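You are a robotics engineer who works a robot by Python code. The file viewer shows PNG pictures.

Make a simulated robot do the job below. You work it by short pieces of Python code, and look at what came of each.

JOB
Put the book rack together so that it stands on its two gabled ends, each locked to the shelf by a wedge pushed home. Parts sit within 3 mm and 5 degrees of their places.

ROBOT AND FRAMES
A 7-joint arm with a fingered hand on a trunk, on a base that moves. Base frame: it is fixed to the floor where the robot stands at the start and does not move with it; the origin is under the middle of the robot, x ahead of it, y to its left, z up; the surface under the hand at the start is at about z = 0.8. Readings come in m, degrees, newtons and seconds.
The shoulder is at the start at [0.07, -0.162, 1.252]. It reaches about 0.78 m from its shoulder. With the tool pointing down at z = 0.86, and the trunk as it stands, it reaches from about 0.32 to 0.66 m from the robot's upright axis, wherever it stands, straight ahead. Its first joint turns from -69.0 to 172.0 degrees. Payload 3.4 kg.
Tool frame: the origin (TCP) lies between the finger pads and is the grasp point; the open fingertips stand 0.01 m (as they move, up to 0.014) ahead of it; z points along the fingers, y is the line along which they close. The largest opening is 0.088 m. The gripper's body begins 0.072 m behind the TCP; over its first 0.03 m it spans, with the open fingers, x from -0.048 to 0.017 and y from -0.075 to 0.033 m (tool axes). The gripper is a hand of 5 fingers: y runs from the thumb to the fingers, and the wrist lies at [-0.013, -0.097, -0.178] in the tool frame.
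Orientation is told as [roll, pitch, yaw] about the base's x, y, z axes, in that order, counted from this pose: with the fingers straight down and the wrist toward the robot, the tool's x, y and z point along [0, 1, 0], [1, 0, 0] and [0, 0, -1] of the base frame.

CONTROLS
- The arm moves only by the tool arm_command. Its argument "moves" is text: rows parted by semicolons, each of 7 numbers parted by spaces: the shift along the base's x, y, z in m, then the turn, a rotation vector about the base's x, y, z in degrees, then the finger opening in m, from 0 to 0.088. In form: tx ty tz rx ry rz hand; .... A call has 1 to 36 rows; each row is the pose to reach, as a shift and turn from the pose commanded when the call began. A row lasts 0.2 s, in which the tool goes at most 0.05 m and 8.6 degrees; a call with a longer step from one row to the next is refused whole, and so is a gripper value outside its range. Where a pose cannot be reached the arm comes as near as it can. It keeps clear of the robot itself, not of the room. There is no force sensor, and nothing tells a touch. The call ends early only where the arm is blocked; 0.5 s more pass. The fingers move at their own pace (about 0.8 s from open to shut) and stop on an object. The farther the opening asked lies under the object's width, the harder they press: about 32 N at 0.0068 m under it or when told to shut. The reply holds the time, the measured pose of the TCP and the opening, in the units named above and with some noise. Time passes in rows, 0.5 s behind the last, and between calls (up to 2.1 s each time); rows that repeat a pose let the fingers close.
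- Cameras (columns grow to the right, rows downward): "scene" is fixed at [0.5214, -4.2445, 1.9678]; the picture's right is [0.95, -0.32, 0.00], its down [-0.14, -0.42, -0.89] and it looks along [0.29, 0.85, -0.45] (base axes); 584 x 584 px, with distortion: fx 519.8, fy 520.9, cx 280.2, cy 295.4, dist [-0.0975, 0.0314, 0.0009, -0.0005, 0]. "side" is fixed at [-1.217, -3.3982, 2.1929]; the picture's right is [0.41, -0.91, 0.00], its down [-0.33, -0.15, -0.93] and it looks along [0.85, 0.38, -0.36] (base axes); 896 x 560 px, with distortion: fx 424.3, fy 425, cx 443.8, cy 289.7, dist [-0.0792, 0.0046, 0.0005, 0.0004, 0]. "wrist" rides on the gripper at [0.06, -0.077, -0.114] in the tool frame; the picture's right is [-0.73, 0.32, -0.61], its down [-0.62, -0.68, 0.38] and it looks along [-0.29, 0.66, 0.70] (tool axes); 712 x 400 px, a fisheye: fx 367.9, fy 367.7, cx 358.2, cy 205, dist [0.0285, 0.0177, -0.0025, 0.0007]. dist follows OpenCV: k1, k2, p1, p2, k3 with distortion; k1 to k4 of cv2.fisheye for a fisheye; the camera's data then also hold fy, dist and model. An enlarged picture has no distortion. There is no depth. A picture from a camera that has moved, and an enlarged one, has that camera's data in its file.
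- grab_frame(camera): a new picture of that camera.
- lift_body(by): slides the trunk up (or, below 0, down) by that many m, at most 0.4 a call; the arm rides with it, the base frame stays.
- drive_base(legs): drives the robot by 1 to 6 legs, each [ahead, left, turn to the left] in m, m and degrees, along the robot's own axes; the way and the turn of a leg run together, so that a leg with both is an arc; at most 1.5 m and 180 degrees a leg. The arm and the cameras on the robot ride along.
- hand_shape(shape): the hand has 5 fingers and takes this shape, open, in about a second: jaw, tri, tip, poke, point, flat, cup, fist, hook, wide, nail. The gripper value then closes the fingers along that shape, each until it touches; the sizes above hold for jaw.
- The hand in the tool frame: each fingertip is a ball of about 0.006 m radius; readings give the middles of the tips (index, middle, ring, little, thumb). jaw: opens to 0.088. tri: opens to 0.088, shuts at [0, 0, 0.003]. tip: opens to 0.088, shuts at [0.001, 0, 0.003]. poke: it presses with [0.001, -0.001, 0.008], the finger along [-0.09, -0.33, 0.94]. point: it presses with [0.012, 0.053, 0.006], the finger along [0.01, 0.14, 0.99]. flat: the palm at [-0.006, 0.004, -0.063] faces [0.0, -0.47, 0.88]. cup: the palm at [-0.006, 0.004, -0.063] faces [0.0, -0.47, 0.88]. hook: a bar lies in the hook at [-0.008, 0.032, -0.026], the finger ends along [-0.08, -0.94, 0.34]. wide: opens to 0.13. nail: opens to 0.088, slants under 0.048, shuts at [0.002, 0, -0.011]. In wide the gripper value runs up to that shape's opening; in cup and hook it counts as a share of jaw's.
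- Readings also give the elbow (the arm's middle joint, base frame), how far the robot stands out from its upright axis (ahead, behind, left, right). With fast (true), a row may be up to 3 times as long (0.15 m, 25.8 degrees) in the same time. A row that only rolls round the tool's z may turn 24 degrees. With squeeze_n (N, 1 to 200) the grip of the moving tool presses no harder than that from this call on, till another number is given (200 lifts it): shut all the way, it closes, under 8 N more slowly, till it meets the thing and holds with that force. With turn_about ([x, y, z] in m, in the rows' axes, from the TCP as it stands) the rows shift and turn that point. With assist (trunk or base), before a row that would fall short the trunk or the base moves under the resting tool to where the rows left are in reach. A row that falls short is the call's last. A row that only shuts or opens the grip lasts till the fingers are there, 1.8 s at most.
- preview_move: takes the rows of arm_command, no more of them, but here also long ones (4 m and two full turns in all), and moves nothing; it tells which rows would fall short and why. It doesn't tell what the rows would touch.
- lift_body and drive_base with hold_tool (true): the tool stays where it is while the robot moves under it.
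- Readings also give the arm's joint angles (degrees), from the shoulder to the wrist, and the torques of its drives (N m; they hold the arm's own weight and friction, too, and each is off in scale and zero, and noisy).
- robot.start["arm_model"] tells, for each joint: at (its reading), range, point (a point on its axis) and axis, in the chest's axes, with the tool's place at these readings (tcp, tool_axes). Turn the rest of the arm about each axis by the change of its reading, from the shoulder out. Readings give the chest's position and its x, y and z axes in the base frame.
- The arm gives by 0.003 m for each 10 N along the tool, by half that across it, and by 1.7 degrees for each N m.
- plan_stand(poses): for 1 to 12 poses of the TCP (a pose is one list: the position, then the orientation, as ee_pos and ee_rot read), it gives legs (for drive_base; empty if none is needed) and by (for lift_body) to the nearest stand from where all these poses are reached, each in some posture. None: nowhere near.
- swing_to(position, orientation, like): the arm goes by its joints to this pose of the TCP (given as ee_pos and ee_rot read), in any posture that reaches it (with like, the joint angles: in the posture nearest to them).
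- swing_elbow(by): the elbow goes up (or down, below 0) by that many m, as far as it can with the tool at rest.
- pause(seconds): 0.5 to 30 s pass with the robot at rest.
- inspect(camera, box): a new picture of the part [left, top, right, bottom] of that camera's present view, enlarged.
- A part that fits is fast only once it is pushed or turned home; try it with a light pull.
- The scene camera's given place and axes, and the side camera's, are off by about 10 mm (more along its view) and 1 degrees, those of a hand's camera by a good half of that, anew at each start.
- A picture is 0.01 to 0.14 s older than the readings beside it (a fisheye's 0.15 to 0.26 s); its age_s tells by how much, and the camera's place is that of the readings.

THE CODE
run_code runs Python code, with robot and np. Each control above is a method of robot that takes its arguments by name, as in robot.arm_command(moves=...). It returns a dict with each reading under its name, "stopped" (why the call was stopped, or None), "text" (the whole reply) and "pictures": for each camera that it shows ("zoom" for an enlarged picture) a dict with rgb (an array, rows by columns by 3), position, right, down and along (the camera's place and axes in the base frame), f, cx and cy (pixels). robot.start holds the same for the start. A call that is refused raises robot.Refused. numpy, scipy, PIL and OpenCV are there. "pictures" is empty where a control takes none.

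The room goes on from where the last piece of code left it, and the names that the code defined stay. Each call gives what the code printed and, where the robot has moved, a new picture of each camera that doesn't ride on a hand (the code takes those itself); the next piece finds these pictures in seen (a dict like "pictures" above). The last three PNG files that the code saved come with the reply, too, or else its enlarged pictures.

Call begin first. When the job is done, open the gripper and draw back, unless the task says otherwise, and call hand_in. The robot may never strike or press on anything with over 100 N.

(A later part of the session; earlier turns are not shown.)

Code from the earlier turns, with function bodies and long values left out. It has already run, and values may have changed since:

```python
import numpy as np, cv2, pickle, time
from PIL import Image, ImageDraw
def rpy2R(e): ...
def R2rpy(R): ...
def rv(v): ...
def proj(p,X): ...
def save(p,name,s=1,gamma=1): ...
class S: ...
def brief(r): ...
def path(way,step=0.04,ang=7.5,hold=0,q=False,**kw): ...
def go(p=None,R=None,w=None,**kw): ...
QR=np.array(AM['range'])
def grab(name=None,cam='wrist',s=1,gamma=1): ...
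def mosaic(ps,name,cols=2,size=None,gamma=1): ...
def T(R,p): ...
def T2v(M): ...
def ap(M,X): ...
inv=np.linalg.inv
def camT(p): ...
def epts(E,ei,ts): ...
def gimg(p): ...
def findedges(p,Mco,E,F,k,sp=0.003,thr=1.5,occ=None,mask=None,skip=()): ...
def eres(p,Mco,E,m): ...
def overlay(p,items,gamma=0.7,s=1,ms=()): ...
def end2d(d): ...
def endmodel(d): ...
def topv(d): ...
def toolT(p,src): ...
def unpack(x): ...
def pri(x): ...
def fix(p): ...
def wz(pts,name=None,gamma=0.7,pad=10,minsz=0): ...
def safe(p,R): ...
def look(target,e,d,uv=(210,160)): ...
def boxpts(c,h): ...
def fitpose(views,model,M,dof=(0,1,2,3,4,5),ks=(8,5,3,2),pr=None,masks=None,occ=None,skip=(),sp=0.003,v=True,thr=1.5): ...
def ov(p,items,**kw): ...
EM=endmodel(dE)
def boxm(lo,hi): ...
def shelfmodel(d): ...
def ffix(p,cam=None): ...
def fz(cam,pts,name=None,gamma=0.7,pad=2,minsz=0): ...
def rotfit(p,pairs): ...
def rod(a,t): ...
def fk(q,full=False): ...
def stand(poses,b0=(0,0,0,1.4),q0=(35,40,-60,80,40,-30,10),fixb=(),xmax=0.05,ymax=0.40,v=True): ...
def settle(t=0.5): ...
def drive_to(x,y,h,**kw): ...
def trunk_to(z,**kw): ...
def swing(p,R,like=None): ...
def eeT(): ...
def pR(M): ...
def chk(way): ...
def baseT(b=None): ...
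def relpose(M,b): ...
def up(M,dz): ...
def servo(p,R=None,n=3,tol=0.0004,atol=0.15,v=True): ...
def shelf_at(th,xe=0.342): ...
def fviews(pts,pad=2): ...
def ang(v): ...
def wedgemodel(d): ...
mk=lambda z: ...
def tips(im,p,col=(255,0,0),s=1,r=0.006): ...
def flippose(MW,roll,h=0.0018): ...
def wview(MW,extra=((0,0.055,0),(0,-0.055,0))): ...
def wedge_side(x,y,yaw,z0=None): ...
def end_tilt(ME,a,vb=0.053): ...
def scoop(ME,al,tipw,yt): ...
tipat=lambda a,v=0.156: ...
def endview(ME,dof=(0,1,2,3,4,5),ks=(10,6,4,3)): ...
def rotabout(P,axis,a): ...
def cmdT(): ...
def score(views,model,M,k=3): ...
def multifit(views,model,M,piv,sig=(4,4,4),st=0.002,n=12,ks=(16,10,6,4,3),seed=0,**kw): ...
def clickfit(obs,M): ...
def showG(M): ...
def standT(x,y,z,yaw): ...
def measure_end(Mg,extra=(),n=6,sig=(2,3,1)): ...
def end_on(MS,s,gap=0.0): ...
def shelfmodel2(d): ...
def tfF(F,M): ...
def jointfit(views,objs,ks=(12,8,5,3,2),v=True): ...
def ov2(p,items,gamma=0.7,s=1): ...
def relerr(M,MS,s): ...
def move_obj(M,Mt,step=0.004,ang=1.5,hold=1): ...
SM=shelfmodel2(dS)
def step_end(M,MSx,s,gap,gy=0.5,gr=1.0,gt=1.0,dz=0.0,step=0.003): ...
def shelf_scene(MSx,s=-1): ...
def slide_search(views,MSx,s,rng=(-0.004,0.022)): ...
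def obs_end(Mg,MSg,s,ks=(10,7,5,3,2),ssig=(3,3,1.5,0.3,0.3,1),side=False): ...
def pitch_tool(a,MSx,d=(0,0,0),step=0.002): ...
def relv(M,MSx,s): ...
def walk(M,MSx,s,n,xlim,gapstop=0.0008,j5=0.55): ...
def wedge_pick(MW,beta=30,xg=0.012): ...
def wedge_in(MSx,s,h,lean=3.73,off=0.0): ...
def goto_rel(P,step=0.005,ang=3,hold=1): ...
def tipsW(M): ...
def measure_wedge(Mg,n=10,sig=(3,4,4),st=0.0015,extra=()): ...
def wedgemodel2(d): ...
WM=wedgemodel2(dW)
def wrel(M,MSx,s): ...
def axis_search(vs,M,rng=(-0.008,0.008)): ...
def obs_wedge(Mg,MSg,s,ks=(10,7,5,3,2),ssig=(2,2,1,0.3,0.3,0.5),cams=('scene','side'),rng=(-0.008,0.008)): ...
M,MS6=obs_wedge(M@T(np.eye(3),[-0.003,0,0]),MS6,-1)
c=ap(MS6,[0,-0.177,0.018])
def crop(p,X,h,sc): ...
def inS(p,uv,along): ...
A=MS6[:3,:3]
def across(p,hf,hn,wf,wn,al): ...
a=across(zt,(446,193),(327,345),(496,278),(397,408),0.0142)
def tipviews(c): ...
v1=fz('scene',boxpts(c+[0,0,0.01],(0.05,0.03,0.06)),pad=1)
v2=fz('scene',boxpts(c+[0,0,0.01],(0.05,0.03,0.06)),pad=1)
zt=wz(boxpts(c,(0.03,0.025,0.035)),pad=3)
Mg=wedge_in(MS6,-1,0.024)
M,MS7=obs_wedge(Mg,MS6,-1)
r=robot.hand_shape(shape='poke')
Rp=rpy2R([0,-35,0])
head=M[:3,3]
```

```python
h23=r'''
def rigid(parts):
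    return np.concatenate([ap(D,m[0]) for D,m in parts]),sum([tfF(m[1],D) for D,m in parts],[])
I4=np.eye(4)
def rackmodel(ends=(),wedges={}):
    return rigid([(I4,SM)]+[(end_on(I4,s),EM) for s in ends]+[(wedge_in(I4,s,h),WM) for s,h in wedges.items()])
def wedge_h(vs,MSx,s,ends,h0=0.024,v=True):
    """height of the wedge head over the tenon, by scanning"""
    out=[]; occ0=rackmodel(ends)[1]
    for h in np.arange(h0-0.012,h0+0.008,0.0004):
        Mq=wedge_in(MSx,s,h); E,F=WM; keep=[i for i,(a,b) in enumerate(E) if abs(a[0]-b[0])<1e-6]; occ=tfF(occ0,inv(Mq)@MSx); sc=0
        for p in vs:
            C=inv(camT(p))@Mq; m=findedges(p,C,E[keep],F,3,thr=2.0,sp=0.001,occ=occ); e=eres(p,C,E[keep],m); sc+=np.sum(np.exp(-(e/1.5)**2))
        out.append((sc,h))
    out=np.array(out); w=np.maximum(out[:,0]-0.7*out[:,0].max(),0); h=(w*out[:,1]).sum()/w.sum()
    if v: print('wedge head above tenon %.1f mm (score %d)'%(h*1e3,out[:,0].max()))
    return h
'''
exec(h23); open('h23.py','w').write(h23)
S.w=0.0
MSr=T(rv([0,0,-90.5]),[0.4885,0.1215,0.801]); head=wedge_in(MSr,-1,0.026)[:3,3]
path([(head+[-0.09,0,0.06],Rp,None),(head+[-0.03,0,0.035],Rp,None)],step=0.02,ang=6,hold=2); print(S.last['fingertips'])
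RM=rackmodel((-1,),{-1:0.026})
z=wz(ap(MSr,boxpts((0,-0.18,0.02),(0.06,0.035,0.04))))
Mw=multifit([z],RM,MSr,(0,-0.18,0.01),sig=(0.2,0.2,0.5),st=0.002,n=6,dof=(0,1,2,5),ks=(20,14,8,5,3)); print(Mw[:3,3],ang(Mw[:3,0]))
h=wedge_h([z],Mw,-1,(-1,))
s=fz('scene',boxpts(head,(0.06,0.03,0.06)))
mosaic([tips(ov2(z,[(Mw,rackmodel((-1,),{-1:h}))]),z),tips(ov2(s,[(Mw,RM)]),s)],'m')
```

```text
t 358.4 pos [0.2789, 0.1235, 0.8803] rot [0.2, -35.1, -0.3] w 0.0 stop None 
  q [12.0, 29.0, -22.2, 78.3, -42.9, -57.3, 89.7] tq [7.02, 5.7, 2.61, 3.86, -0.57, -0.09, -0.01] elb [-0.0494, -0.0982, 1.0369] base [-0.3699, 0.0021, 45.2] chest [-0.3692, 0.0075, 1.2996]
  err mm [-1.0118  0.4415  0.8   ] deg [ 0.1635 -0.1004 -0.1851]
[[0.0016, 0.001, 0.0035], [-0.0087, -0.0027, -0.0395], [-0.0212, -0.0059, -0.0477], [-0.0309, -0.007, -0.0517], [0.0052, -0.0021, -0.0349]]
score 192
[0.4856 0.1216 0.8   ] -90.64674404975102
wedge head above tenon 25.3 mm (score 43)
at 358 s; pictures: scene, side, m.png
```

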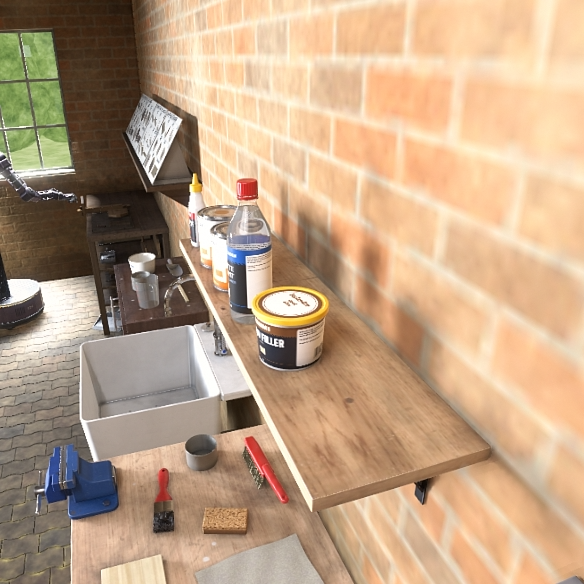

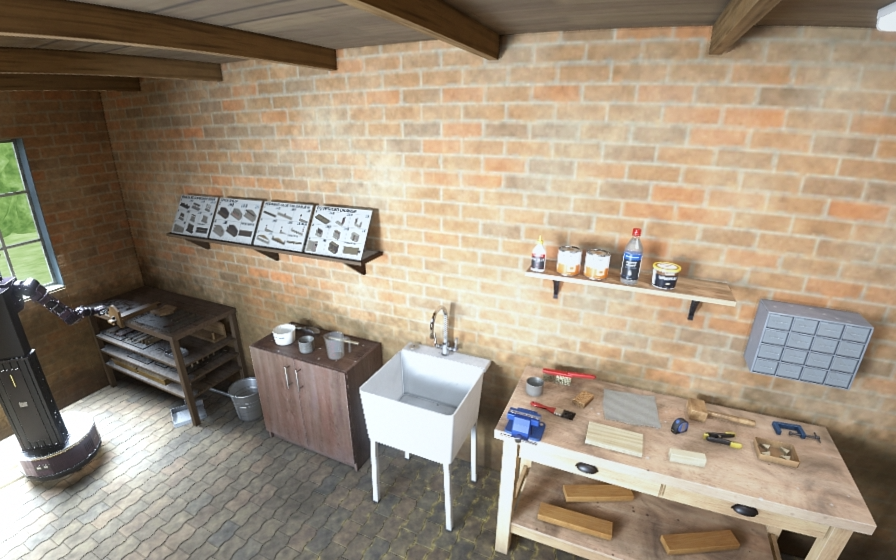

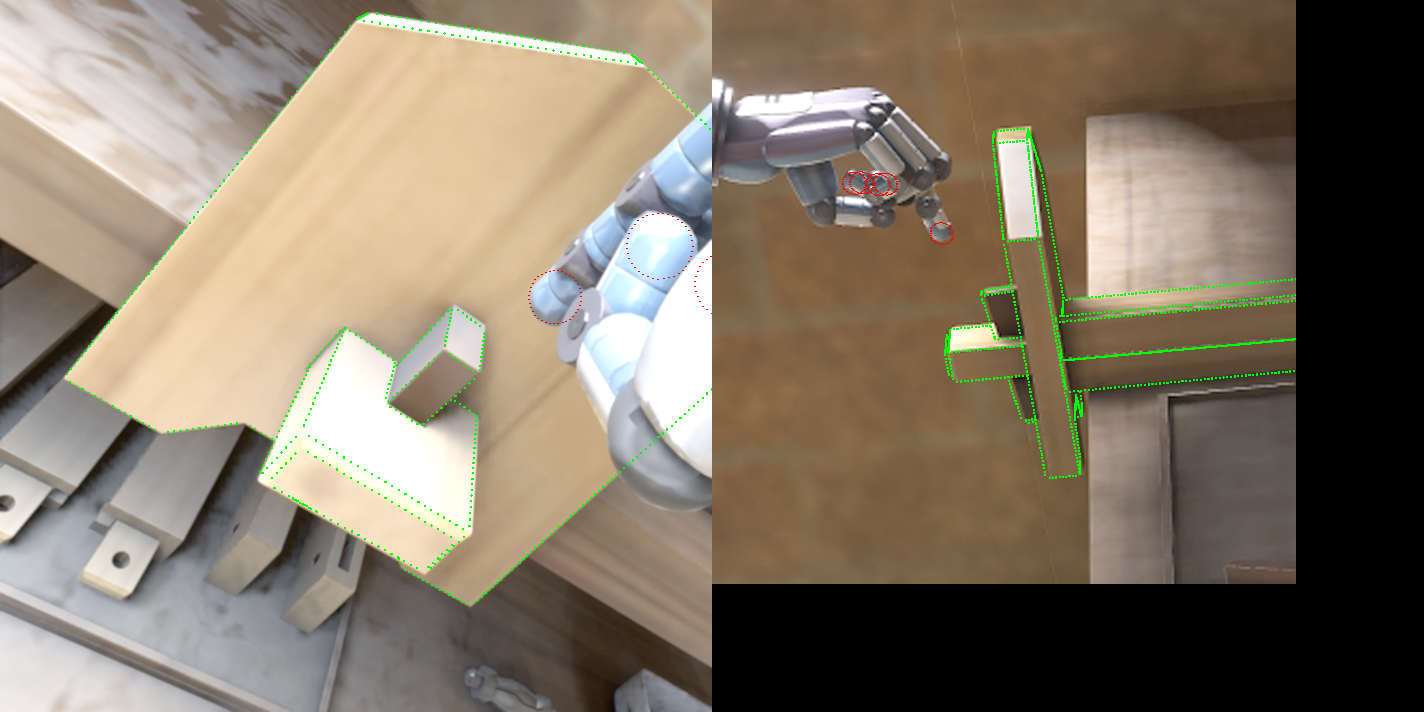

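```python
import inspect as _i, glob
print(S.p,R2rpy(S.R),S.w)
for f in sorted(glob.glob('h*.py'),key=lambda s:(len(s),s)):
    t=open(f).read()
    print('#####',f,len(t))
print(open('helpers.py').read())
```

```text
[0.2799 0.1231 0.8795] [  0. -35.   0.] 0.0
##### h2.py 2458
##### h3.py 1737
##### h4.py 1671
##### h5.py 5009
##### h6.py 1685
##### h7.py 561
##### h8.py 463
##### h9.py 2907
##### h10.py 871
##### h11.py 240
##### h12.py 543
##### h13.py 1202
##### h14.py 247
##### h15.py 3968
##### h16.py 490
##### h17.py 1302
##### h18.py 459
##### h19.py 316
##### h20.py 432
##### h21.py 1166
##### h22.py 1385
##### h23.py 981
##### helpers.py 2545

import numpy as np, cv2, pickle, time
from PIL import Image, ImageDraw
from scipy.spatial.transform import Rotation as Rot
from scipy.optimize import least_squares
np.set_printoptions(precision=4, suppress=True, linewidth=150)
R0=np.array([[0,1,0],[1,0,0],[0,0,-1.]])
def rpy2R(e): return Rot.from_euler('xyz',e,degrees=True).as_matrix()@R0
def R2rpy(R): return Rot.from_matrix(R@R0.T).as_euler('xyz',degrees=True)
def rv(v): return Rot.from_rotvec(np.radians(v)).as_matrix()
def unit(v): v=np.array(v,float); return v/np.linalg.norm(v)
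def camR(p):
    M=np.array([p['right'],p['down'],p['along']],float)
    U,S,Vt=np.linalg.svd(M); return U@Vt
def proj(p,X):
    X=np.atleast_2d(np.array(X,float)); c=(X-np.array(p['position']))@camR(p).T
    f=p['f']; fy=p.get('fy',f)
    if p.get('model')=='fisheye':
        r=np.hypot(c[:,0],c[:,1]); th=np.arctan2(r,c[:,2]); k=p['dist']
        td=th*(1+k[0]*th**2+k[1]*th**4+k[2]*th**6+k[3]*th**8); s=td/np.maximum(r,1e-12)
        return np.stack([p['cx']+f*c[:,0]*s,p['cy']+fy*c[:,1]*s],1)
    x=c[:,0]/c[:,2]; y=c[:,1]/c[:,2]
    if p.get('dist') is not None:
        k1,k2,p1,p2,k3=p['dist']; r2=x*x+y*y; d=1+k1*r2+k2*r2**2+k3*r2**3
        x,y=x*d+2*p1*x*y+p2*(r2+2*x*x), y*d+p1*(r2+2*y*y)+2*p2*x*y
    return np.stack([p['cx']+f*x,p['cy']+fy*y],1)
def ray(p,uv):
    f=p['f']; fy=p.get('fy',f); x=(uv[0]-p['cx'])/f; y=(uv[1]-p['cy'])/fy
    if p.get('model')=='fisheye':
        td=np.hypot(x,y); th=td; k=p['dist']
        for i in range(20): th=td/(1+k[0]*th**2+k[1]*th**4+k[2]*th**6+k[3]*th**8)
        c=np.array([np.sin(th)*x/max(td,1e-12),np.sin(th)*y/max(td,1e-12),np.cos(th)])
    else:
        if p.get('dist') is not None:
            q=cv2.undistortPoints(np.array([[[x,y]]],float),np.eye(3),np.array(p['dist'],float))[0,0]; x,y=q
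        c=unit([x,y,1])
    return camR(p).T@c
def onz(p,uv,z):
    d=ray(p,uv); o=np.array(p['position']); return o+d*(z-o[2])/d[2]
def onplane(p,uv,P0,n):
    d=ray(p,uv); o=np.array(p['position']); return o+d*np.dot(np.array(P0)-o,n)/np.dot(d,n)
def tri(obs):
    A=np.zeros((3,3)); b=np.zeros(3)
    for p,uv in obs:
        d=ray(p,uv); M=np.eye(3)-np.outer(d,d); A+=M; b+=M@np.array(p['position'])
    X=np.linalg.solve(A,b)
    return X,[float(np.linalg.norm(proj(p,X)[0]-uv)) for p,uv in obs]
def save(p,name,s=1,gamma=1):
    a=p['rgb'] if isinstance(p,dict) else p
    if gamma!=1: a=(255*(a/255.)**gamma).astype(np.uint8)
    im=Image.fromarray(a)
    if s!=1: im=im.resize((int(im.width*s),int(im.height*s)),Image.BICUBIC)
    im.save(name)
at 358 s; pictures: none, as the robot has not moved
```

```python
import dis
r=settle(); brief(r); print(r['fingertips'])
g1=grab(cam='scene'); g2=grab(cam='side'); g3=grab(cam='wrist')
c=np.array([0.5,0.0,0.85])
a=fz('scene',boxpts(c,(0.28,0.42,0.12))); b=fz('side',boxpts(c,(0.28,0.42,0.12)))
mosaic([a,b],'m',cols=2,size=900,gamma=0.7)
mosaic([g1,g2,g3],'m2',cols=3,size=640,gamma=0.7)
print(Mw[:3,3],np.degrees(T2v(Mw)[3:]))
```

```text
t 358.9 pos [0.2788, 0.1234, 0.8802] rot [0.2, -35.1, -0.3] w 0.0 stop None 
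  q [12.0, 29.0, -22.2, 78.4, -42.9, -57.3, 89.7] tq [7.35, 5.54, 2.71, 3.38, -0.59, -0.01, 0.0] elb [-0.0494, -0.0982, 1.0369] base [-0.3699, 0.0021, 45.2] chest [-0.3691, 0.0075, 1.2996]
[[0.0016, 0.001, 0.0035], [-0.0087, -0.0027, -0.0395], [-0.0212, -0.0059, -0.0477], [-0.0309, -0.007, -0.0517], [0.0052, -0.0021, -0.0349]]
[0.4856 0.1216 0.8   ] [ -0.      -0.     -90.6467]
at 359 s; pictures: scene, side, m.png, m2.png
```

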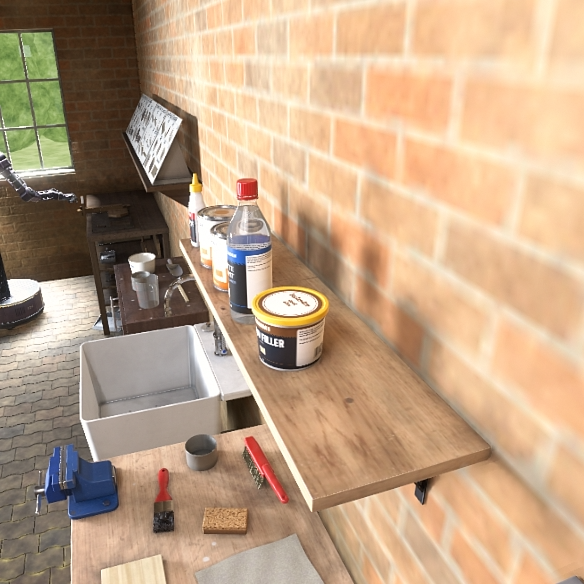

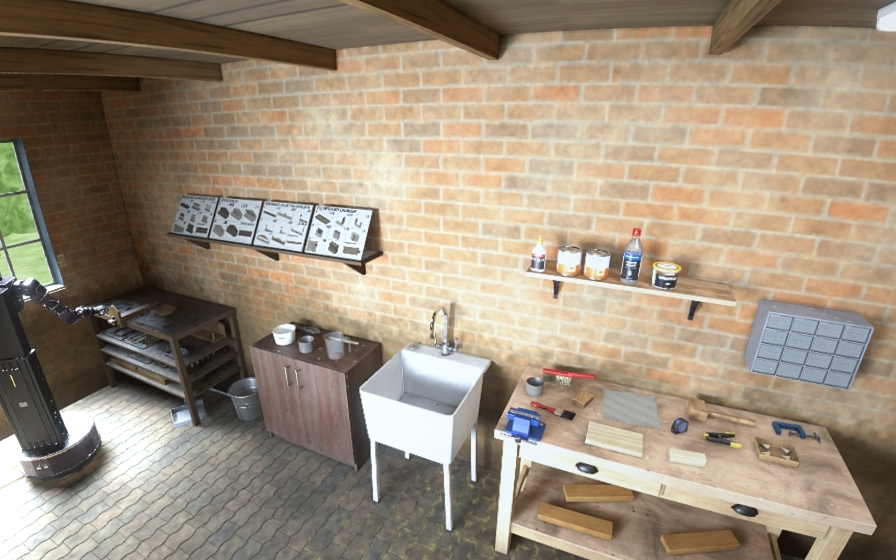

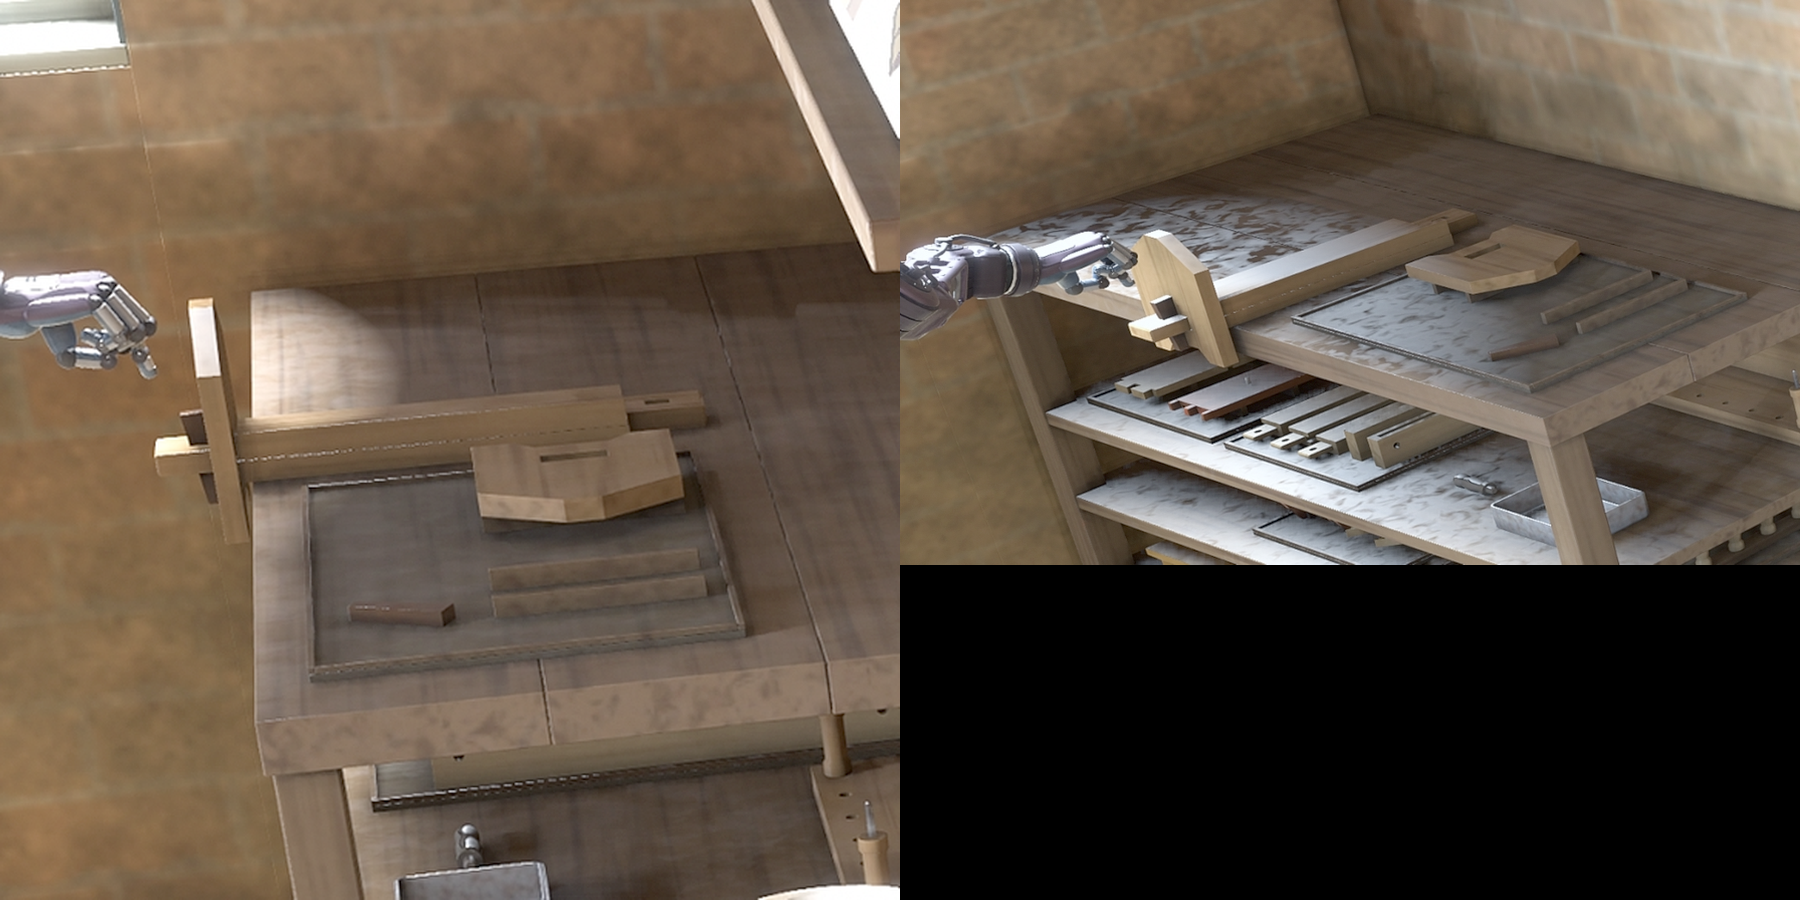

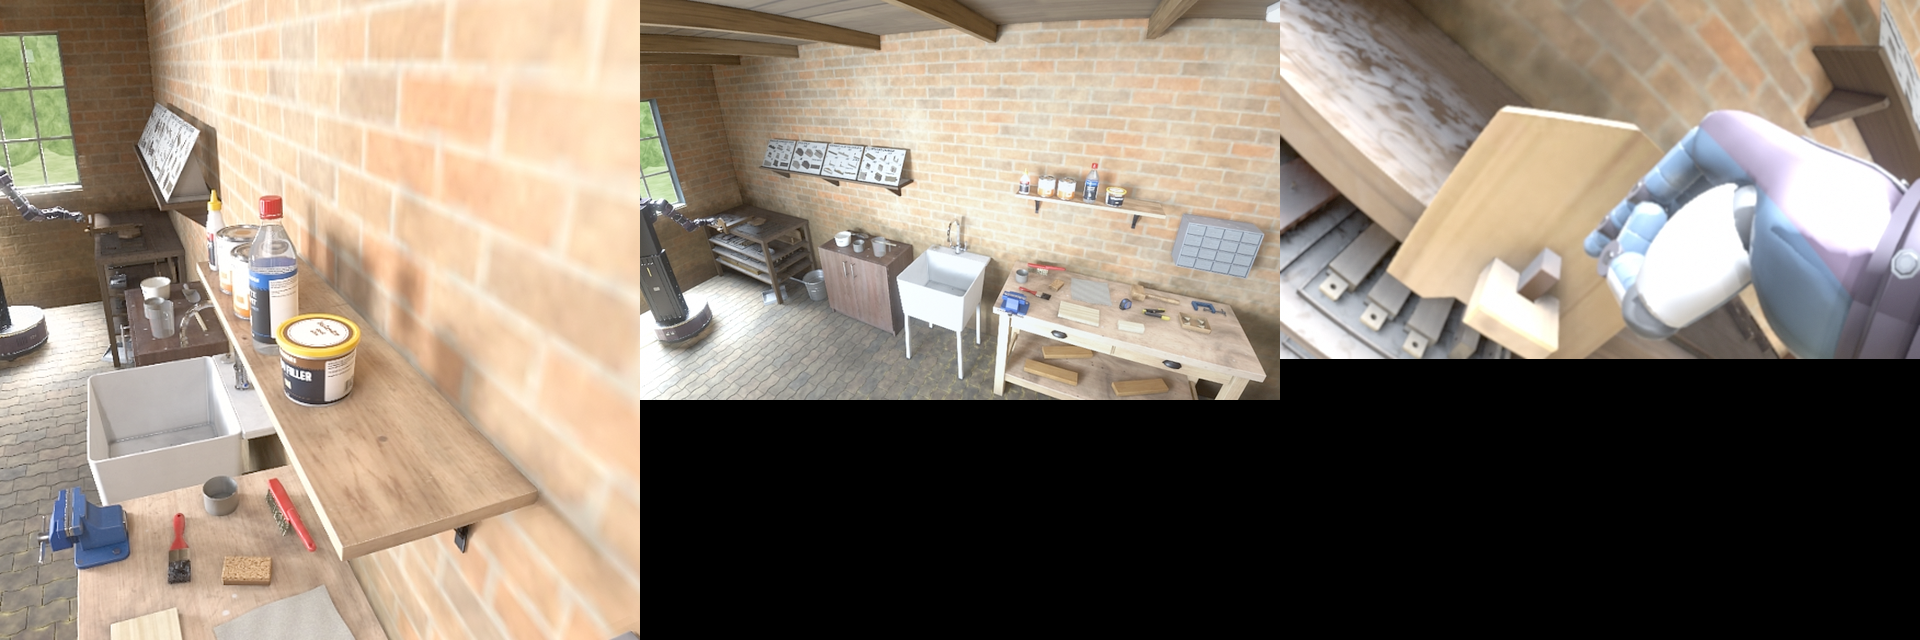

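```python
print(QR.T)
Rp=rpy2R([0,-40,0])
TIP=np.array([0.0016,0.001,0.0035])
def poke_at(MSx,s,h,R,face=0.0125,across=0.0):
    """tool pose with the ball's underside h above the tenon top"""
    P=ap(MSx,[across,s*(0.168+face),0.0175+h+0.006]); return T(R,P-R@TIP)
P=poke_at(Mw,-1,0.0253+0.008,Rp,face=0.016); print(P[:3,3]); chk([pR(P),pR(poke_at(Mw,-1,0.015,Rp))])
go(*pR(P),step=0.008,ang=2,hold=1)
def pokeview(MSx,s):
    c=ap(MSx,[0,s*0.18,0.045]); z=wz(boxpts(c,(0.03,0.03,0.035)),pad=4); a=fz('scene',boxpts(c,(0.04,0.03,0.05))); b=fz('side',boxpts(c,(0.04,0.04,0.05)))
    return [z,a,b]
vs=pokeview(Mw,-1)
ims=[]
for v in vs:
    im=ov2(v,[(Mw,rackmodel((-1,),{-1:0.0253}))]); ims.append(im)
mosaic(ims,'m',cols=3,size=640)
print(ap(inv(Mw),ap(eeT(),TIP))*1000)
```

```text
[[ -66.  -23. -147.    2. -164.  -81. -172.]
 [ 170.  147.  147.  144.  164.   81.  172.]]
[0.2986 0.1221 0.8588]
every row is in reach
t 360.1 pos [0.2983, 0.1217, 0.8598] rot [-0.1, -39.8, -0.2] w 0.0 stop None 
  q [15.4, 26.5, -24.0, 65.2, -55.0, -52.2, 101.9] tq [8.12, 4.94, 2.32, 3.26, -0.61, -0.19, 0.06] elb [-0.0454, -0.0749, 1.035] base [-0.3699, 0.0021, 45.2] chest [-0.369, 0.0078, 1.2996]
  err mm [-0.3114 -0.3655  0.9986] deg [-0.0764  0.2001 -0.2641]
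[   0.3856 -184.3069   57.786 ]
at 360 s; pictures: scene, side, m.png
```

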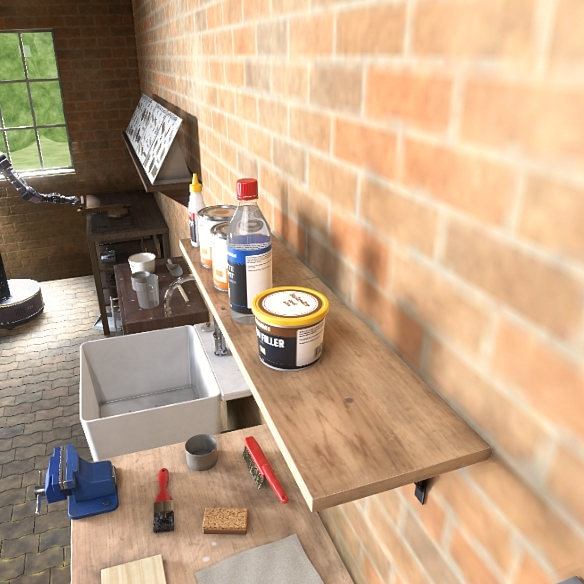

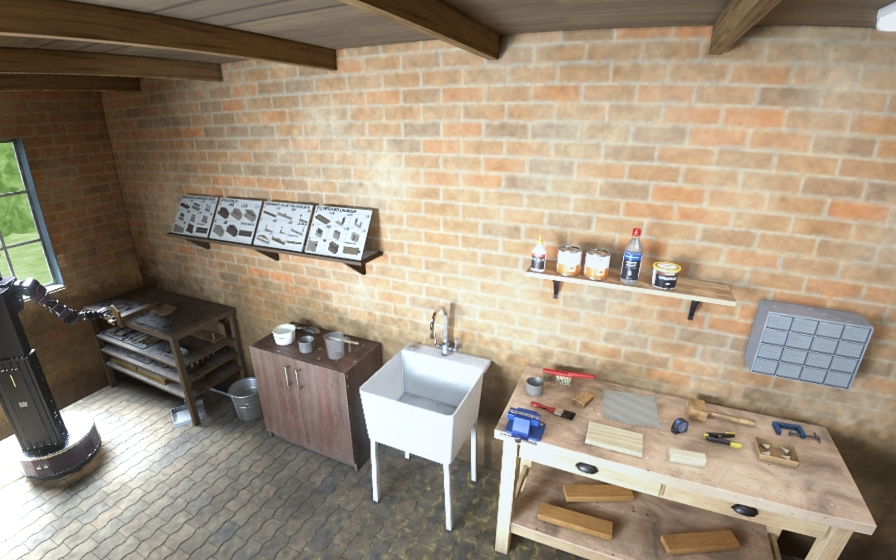

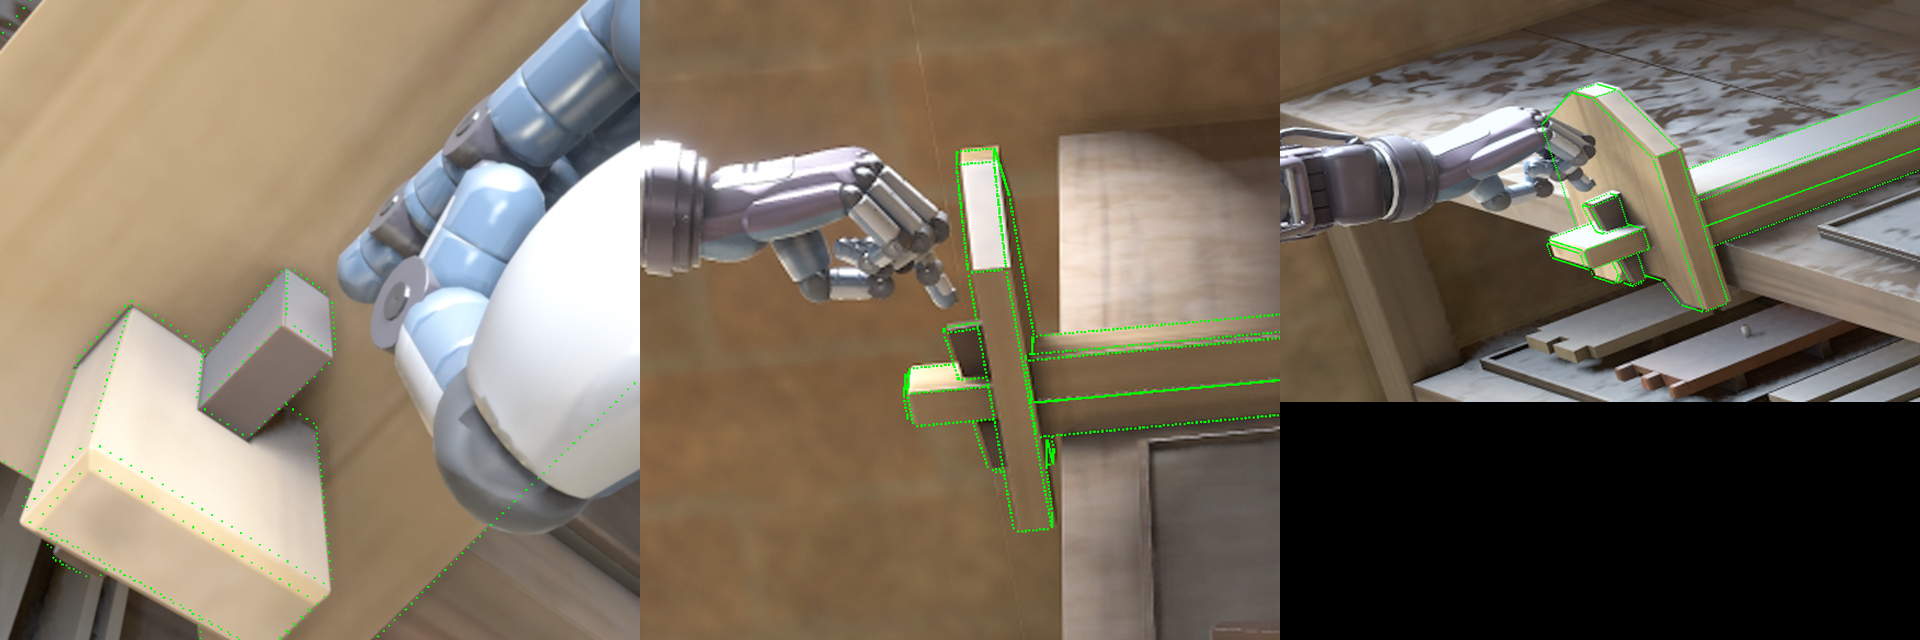

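```python
def pstate(MSx,s):
    t=ap(inv(MSx),ap(eeT(),S.last['fingertips'][0])); print('ball: across %.1f face %.1f h %.1f | tq'%(t[0]*1e3,(s*t[1]-0.168)*1e3,(t[2]-0.0235)*1e3),S.last['joint torques'],S.last['fingertips'][0])
go(*pR(poke_at(Mw,-1,0.030,Rp,face=0.0115)),step=0.003,q=True); pstate(Mw,-1)
for h in (0.026,0.024,0.022):
    go(*pR(poke_at(Mw,-1,h,Rp,face=0.0115)),step=0.002,q=True); print(h,end=' '); pstate(Mw,-1)
vs=pokeview(Mw,-1)
mosaic([ov2(v,[(Mw,rackmodel((-1,),{-1:0.0253}))]) for v in vs],'m',cols=3,size=640)
h=wedge_h(vs[:1],Mw,-1,(-1,))
```

```text
ball: across 0.6 face 11.3 h 31.2 | tq [8.72, 4.73, 2.28, 3.35, -0.61, -0.14, 0.0] [0.0016, 0.001, 0.0035]
0.026 ball: across 0.6 face 9.9 h 29.4 | tq [8.92, 4.76, 2.51, 3.12, -0.61, -0.13, 0.01] [0.0016, 0.001, 0.0035]
0.024 ball: across -0.7 face 10.2 h 25.3 | tq [8.58, 4.67, 2.11, 3.42, -0.63, -0.13, 0.04] [0.0016, 0.001, 0.0035]
0.022 ball: across -0.3 face 11.1 h 24.2 | tq [8.86, 4.4, 2.06, 2.99, -0.56, -0.14, 0.07] [0.0016, 0.001, 0.0035]
wedge head above tenon 25.2 mm (score 39)
at 363 s; pictures: scene, side, m.png
```

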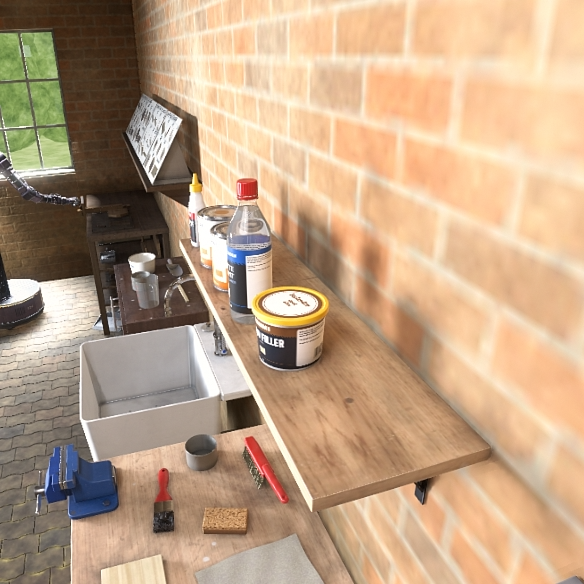

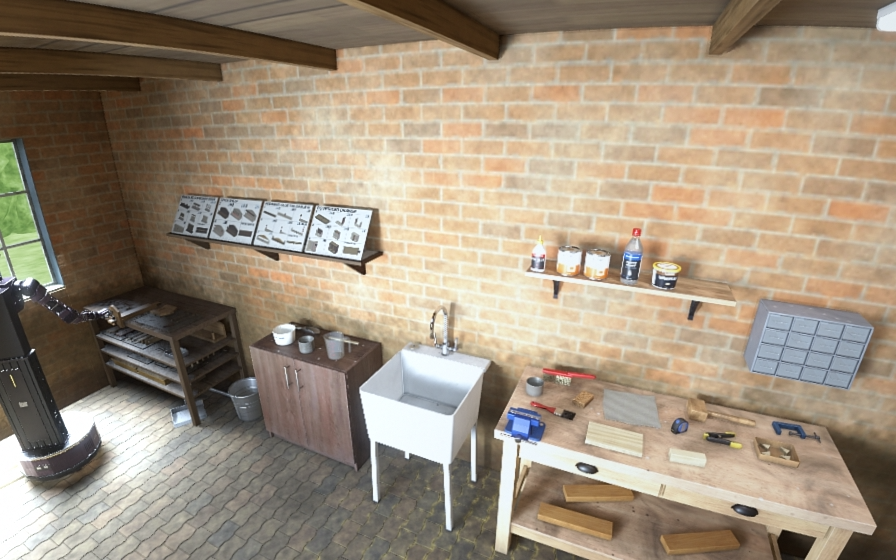

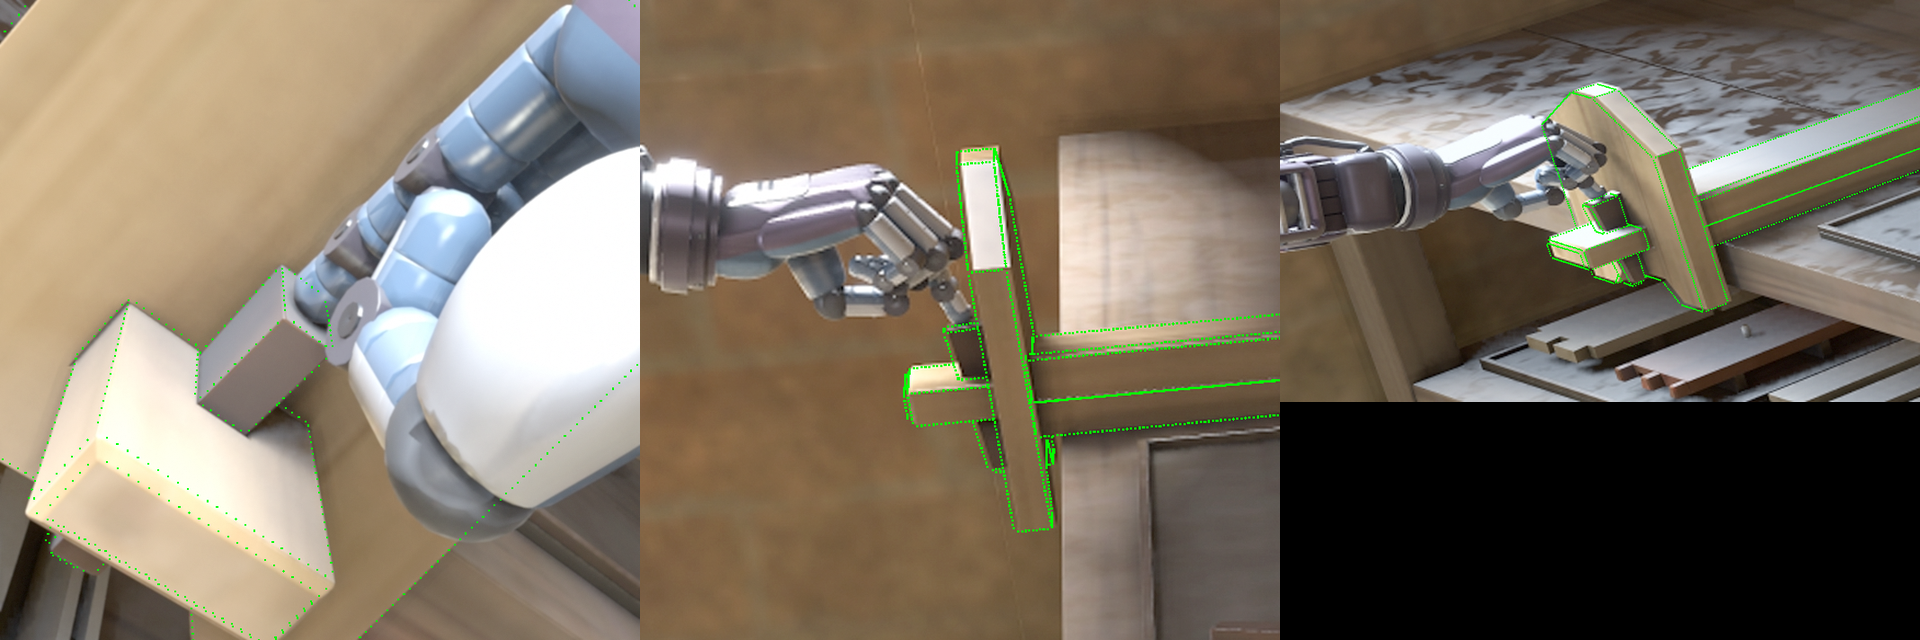

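```python
def jacz():
    q=np.array(S.last['joint angles']); pp,RR,pts,axs=fk(q,True); C=np.array(S.last['chest axes']).T
    return (C@np.cross(axs,pp-pts).T)   # 3x7
J=jacz(); print(J)
tq0=np.array([8.7,4.7,2.3,3.3,-0.61,-0.135,0.02])
def fzest(tq0):
    J=jacz(); d=np.array(S.last['joint torques'])-tq0; w=1/np.array([0.4,0.4,0.3,0.3,0.05,0.05,0.05])
    A=np.vstack([J.T*w[:,None],np.diag([1/5,1/5,1/100])]); F=np.linalg.lstsq(A,np.r_[d*w,0,0,0],rcond=None)[0]; return F
for h in (0.0205,0.019,0.0175,0.016):
    go(*pR(poke_at(Mw,-1,h,Rp,face=0.0115)),step=0.002,q=True); print(h,end=' '); pstate(Mw,-1); F=fzest(tq0); print('   F',np.round(F,1))
    if abs(F[2])>9: break
vs=pokeview(Mw,-1)
mosaic([ov2(v,[(Mw,rackmodel((-1,),{-1:0.0253}))]) for v in vs],'m',cols=3,size=640)
h=wedge_h(vs[:1],Mw,-1,(-1,))
```

```text
[[ 0.3171  0.3576  0.2071 -0.024  -0.0511 -0.0305  0.003 ]
 [ 0.3188 -0.4537 -0.2169  0.3177 -0.0212  0.1935  0.0296]
 [ 0.4872  0.224   0.148   0.2788 -0.1328 -0.0465  0.0122]]
0.0205 ball: across -0.6 face 10.2 h 23.1 | tq [7.87, 4.31, 2.17, 2.17, -0.29, -0.11, 0.03] [0.0016, 0.001, 0.0035]
   F [ 1.1 -0.3 -2.8]
0.019 ball: across -1.0 face 11.2 h 21.7 | tq [7.32, 3.51, 1.71, 2.06, -0.1, -0.01, 0.02] [0.0016, 0.001, 0.0035]
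   F [-0.2 -0.2 -3.6]
0.0175 ball: across -0.8 face 11.2 h 21.4 | tq [6.1, 3.54, 1.22, 1.72, 0.25, 0.09, -0.07] [0.0016, 0.001, 0.0035]
   F [-0.1 -0.3 -6.1]
0.016 ball: across -0.6 face 11.1 h 22.8 | tq [5.5, 2.67, 1.19, 0.97, 0.35, 0.12, -0.06] [0.0021, 0.0019, 0.003]
   F [-0.7 -0.5 -6.9]
wedge head above tenon 25.4 mm (score 37)
at 365 s; pictures: scene, side, m.png
```

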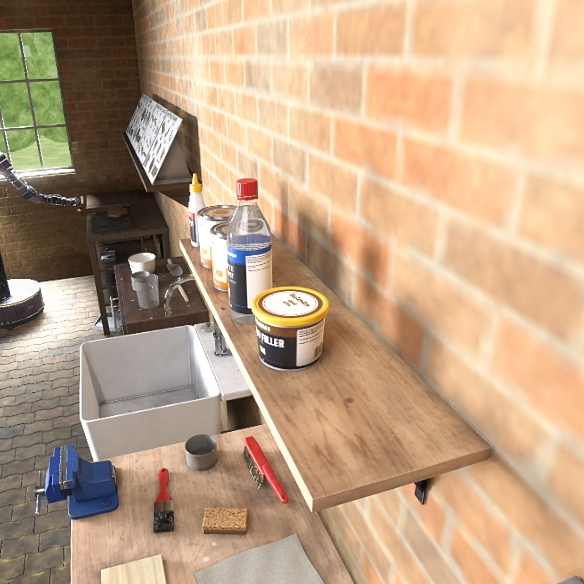

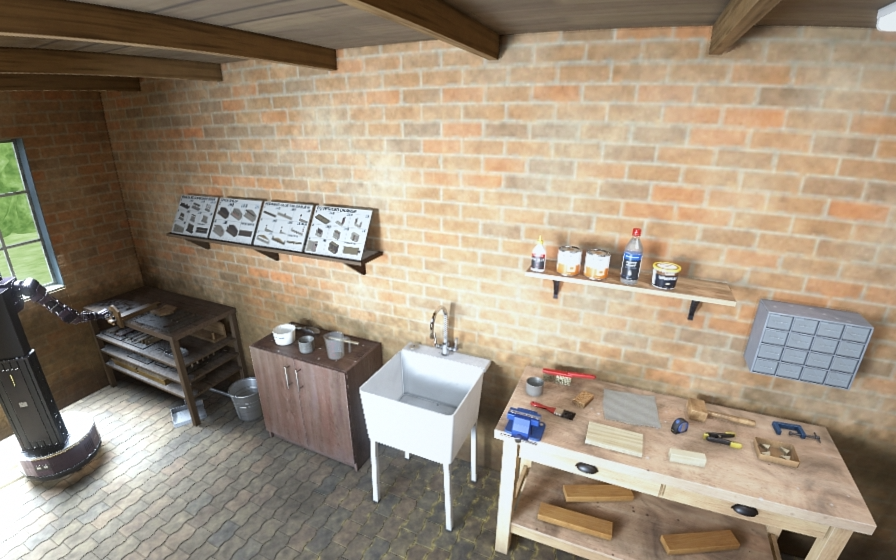

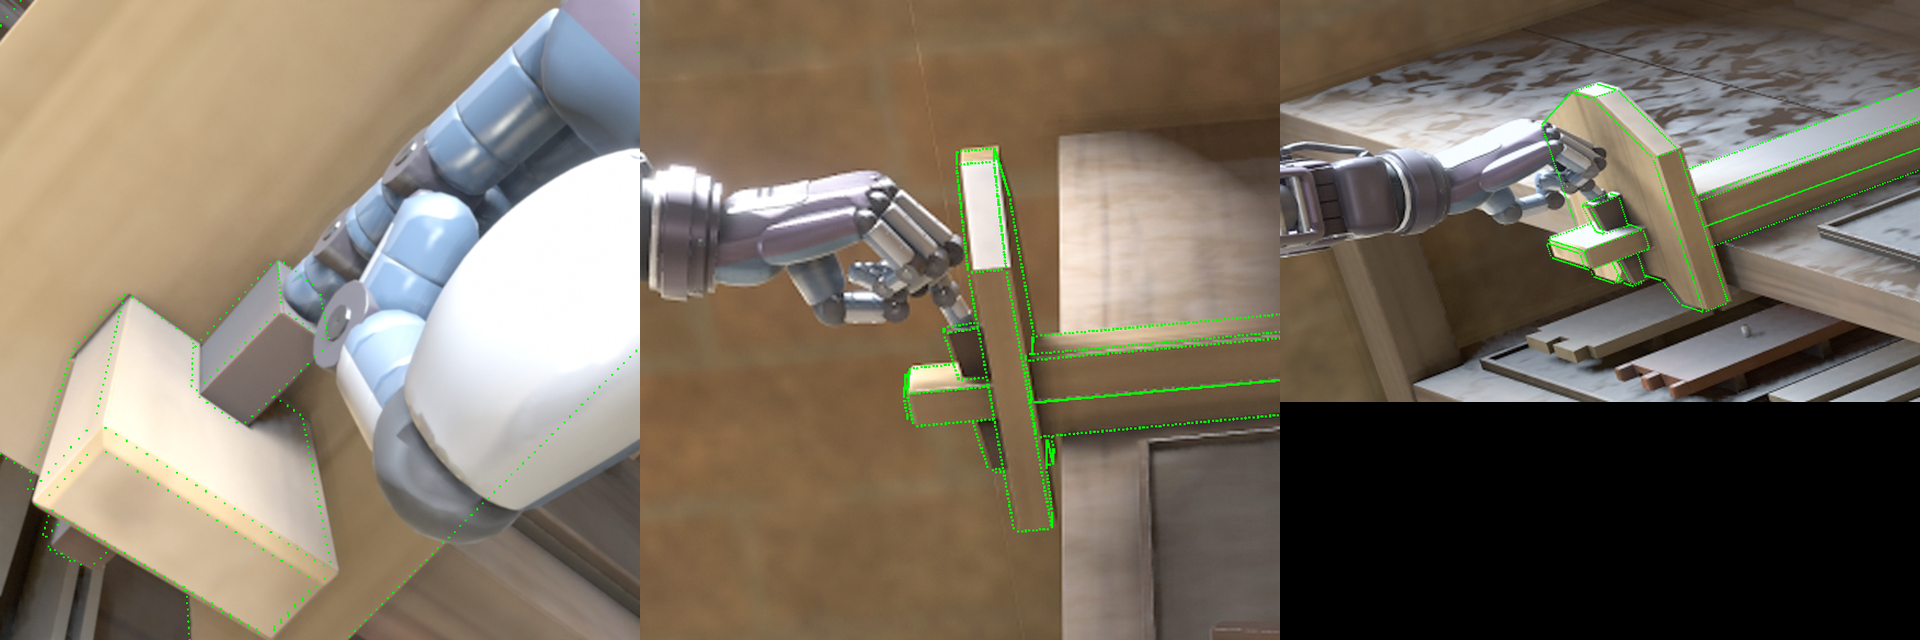

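```python
go(*pR(poke_at(Mw,-1,0.032,Rp,face=0.012)),step=0.004,q=True); pstate(Mw,-1)
Rp2=rpy2R([0,-26,-15])
P=poke_at(Mw,-1,0.032,Rp2,face=0.020); 
if chk([pR(P)]):
    go(*pR(poke_at(Mw,-1,0.032,Rp,face=0.020)),step=0.004,q=True)
    go(*pR(P),step=0.004,ang=2,hold=1); pstate(Mw,-1)
vs=pokeview(Mw,-1)
c=ap(Mw,[0,-0.19,0.07])
mosaic([vs[0],crop(vs[1],c,0.06,1) if False else vs[1],vs[2]],'m',cols=3,size=640,gamma=0.7)
uv=proj(vs[1],c)[0]; im=Image.fromarray(vs[1]['rgb']); print(im.size,uv)
k=im.width*0.22; save(np.array(im.crop((uv[0]-k*1.3,uv[1]-k,uv[0]+k*0.7,uv[1]+k)).resize((900,900),Image.BICUBIC)),'m2.png',gamma=0.7)
```

```text
ball: across -1.7 face 12.3 h 32.7 | tq [8.69, 4.52, 2.15, 3.03, -0.66, -0.25, 0.05] [0.0025, -0.0003, 0.0026]
every row is in reach
t 370.1 pos [0.2961, 0.1227, 0.8616] rot [0.1, -26.0, -15.1] w 0.0 stop None 
  q [21.6, 20.9, -16.6, 64.8, -38.5, -64.4, 85.9] tq [8.93, 4.77, 1.9, 4.21, -0.61, 0.03, -0.02] elb [-0.042, -0.0336, 1.0395] base [-0.3699, 0.0021, 45.2] chest [-0.3687, 0.0056, 1.3002]
  err mm [ 1.2368 -0.0949  3.4296] deg [ 0.0868 -0.0233 -0.0562]
ball: across -0.5 face 20.0 h 36.4 | tq [8.93, 4.77, 1.9, 4.21, -0.61, 0.03, -0.02] [0.0018, 0.0002, 0.002]
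(584, 584) [266.1342 253.1152]
at 370 s; pictures: scene, side, m.png, m2.png
```

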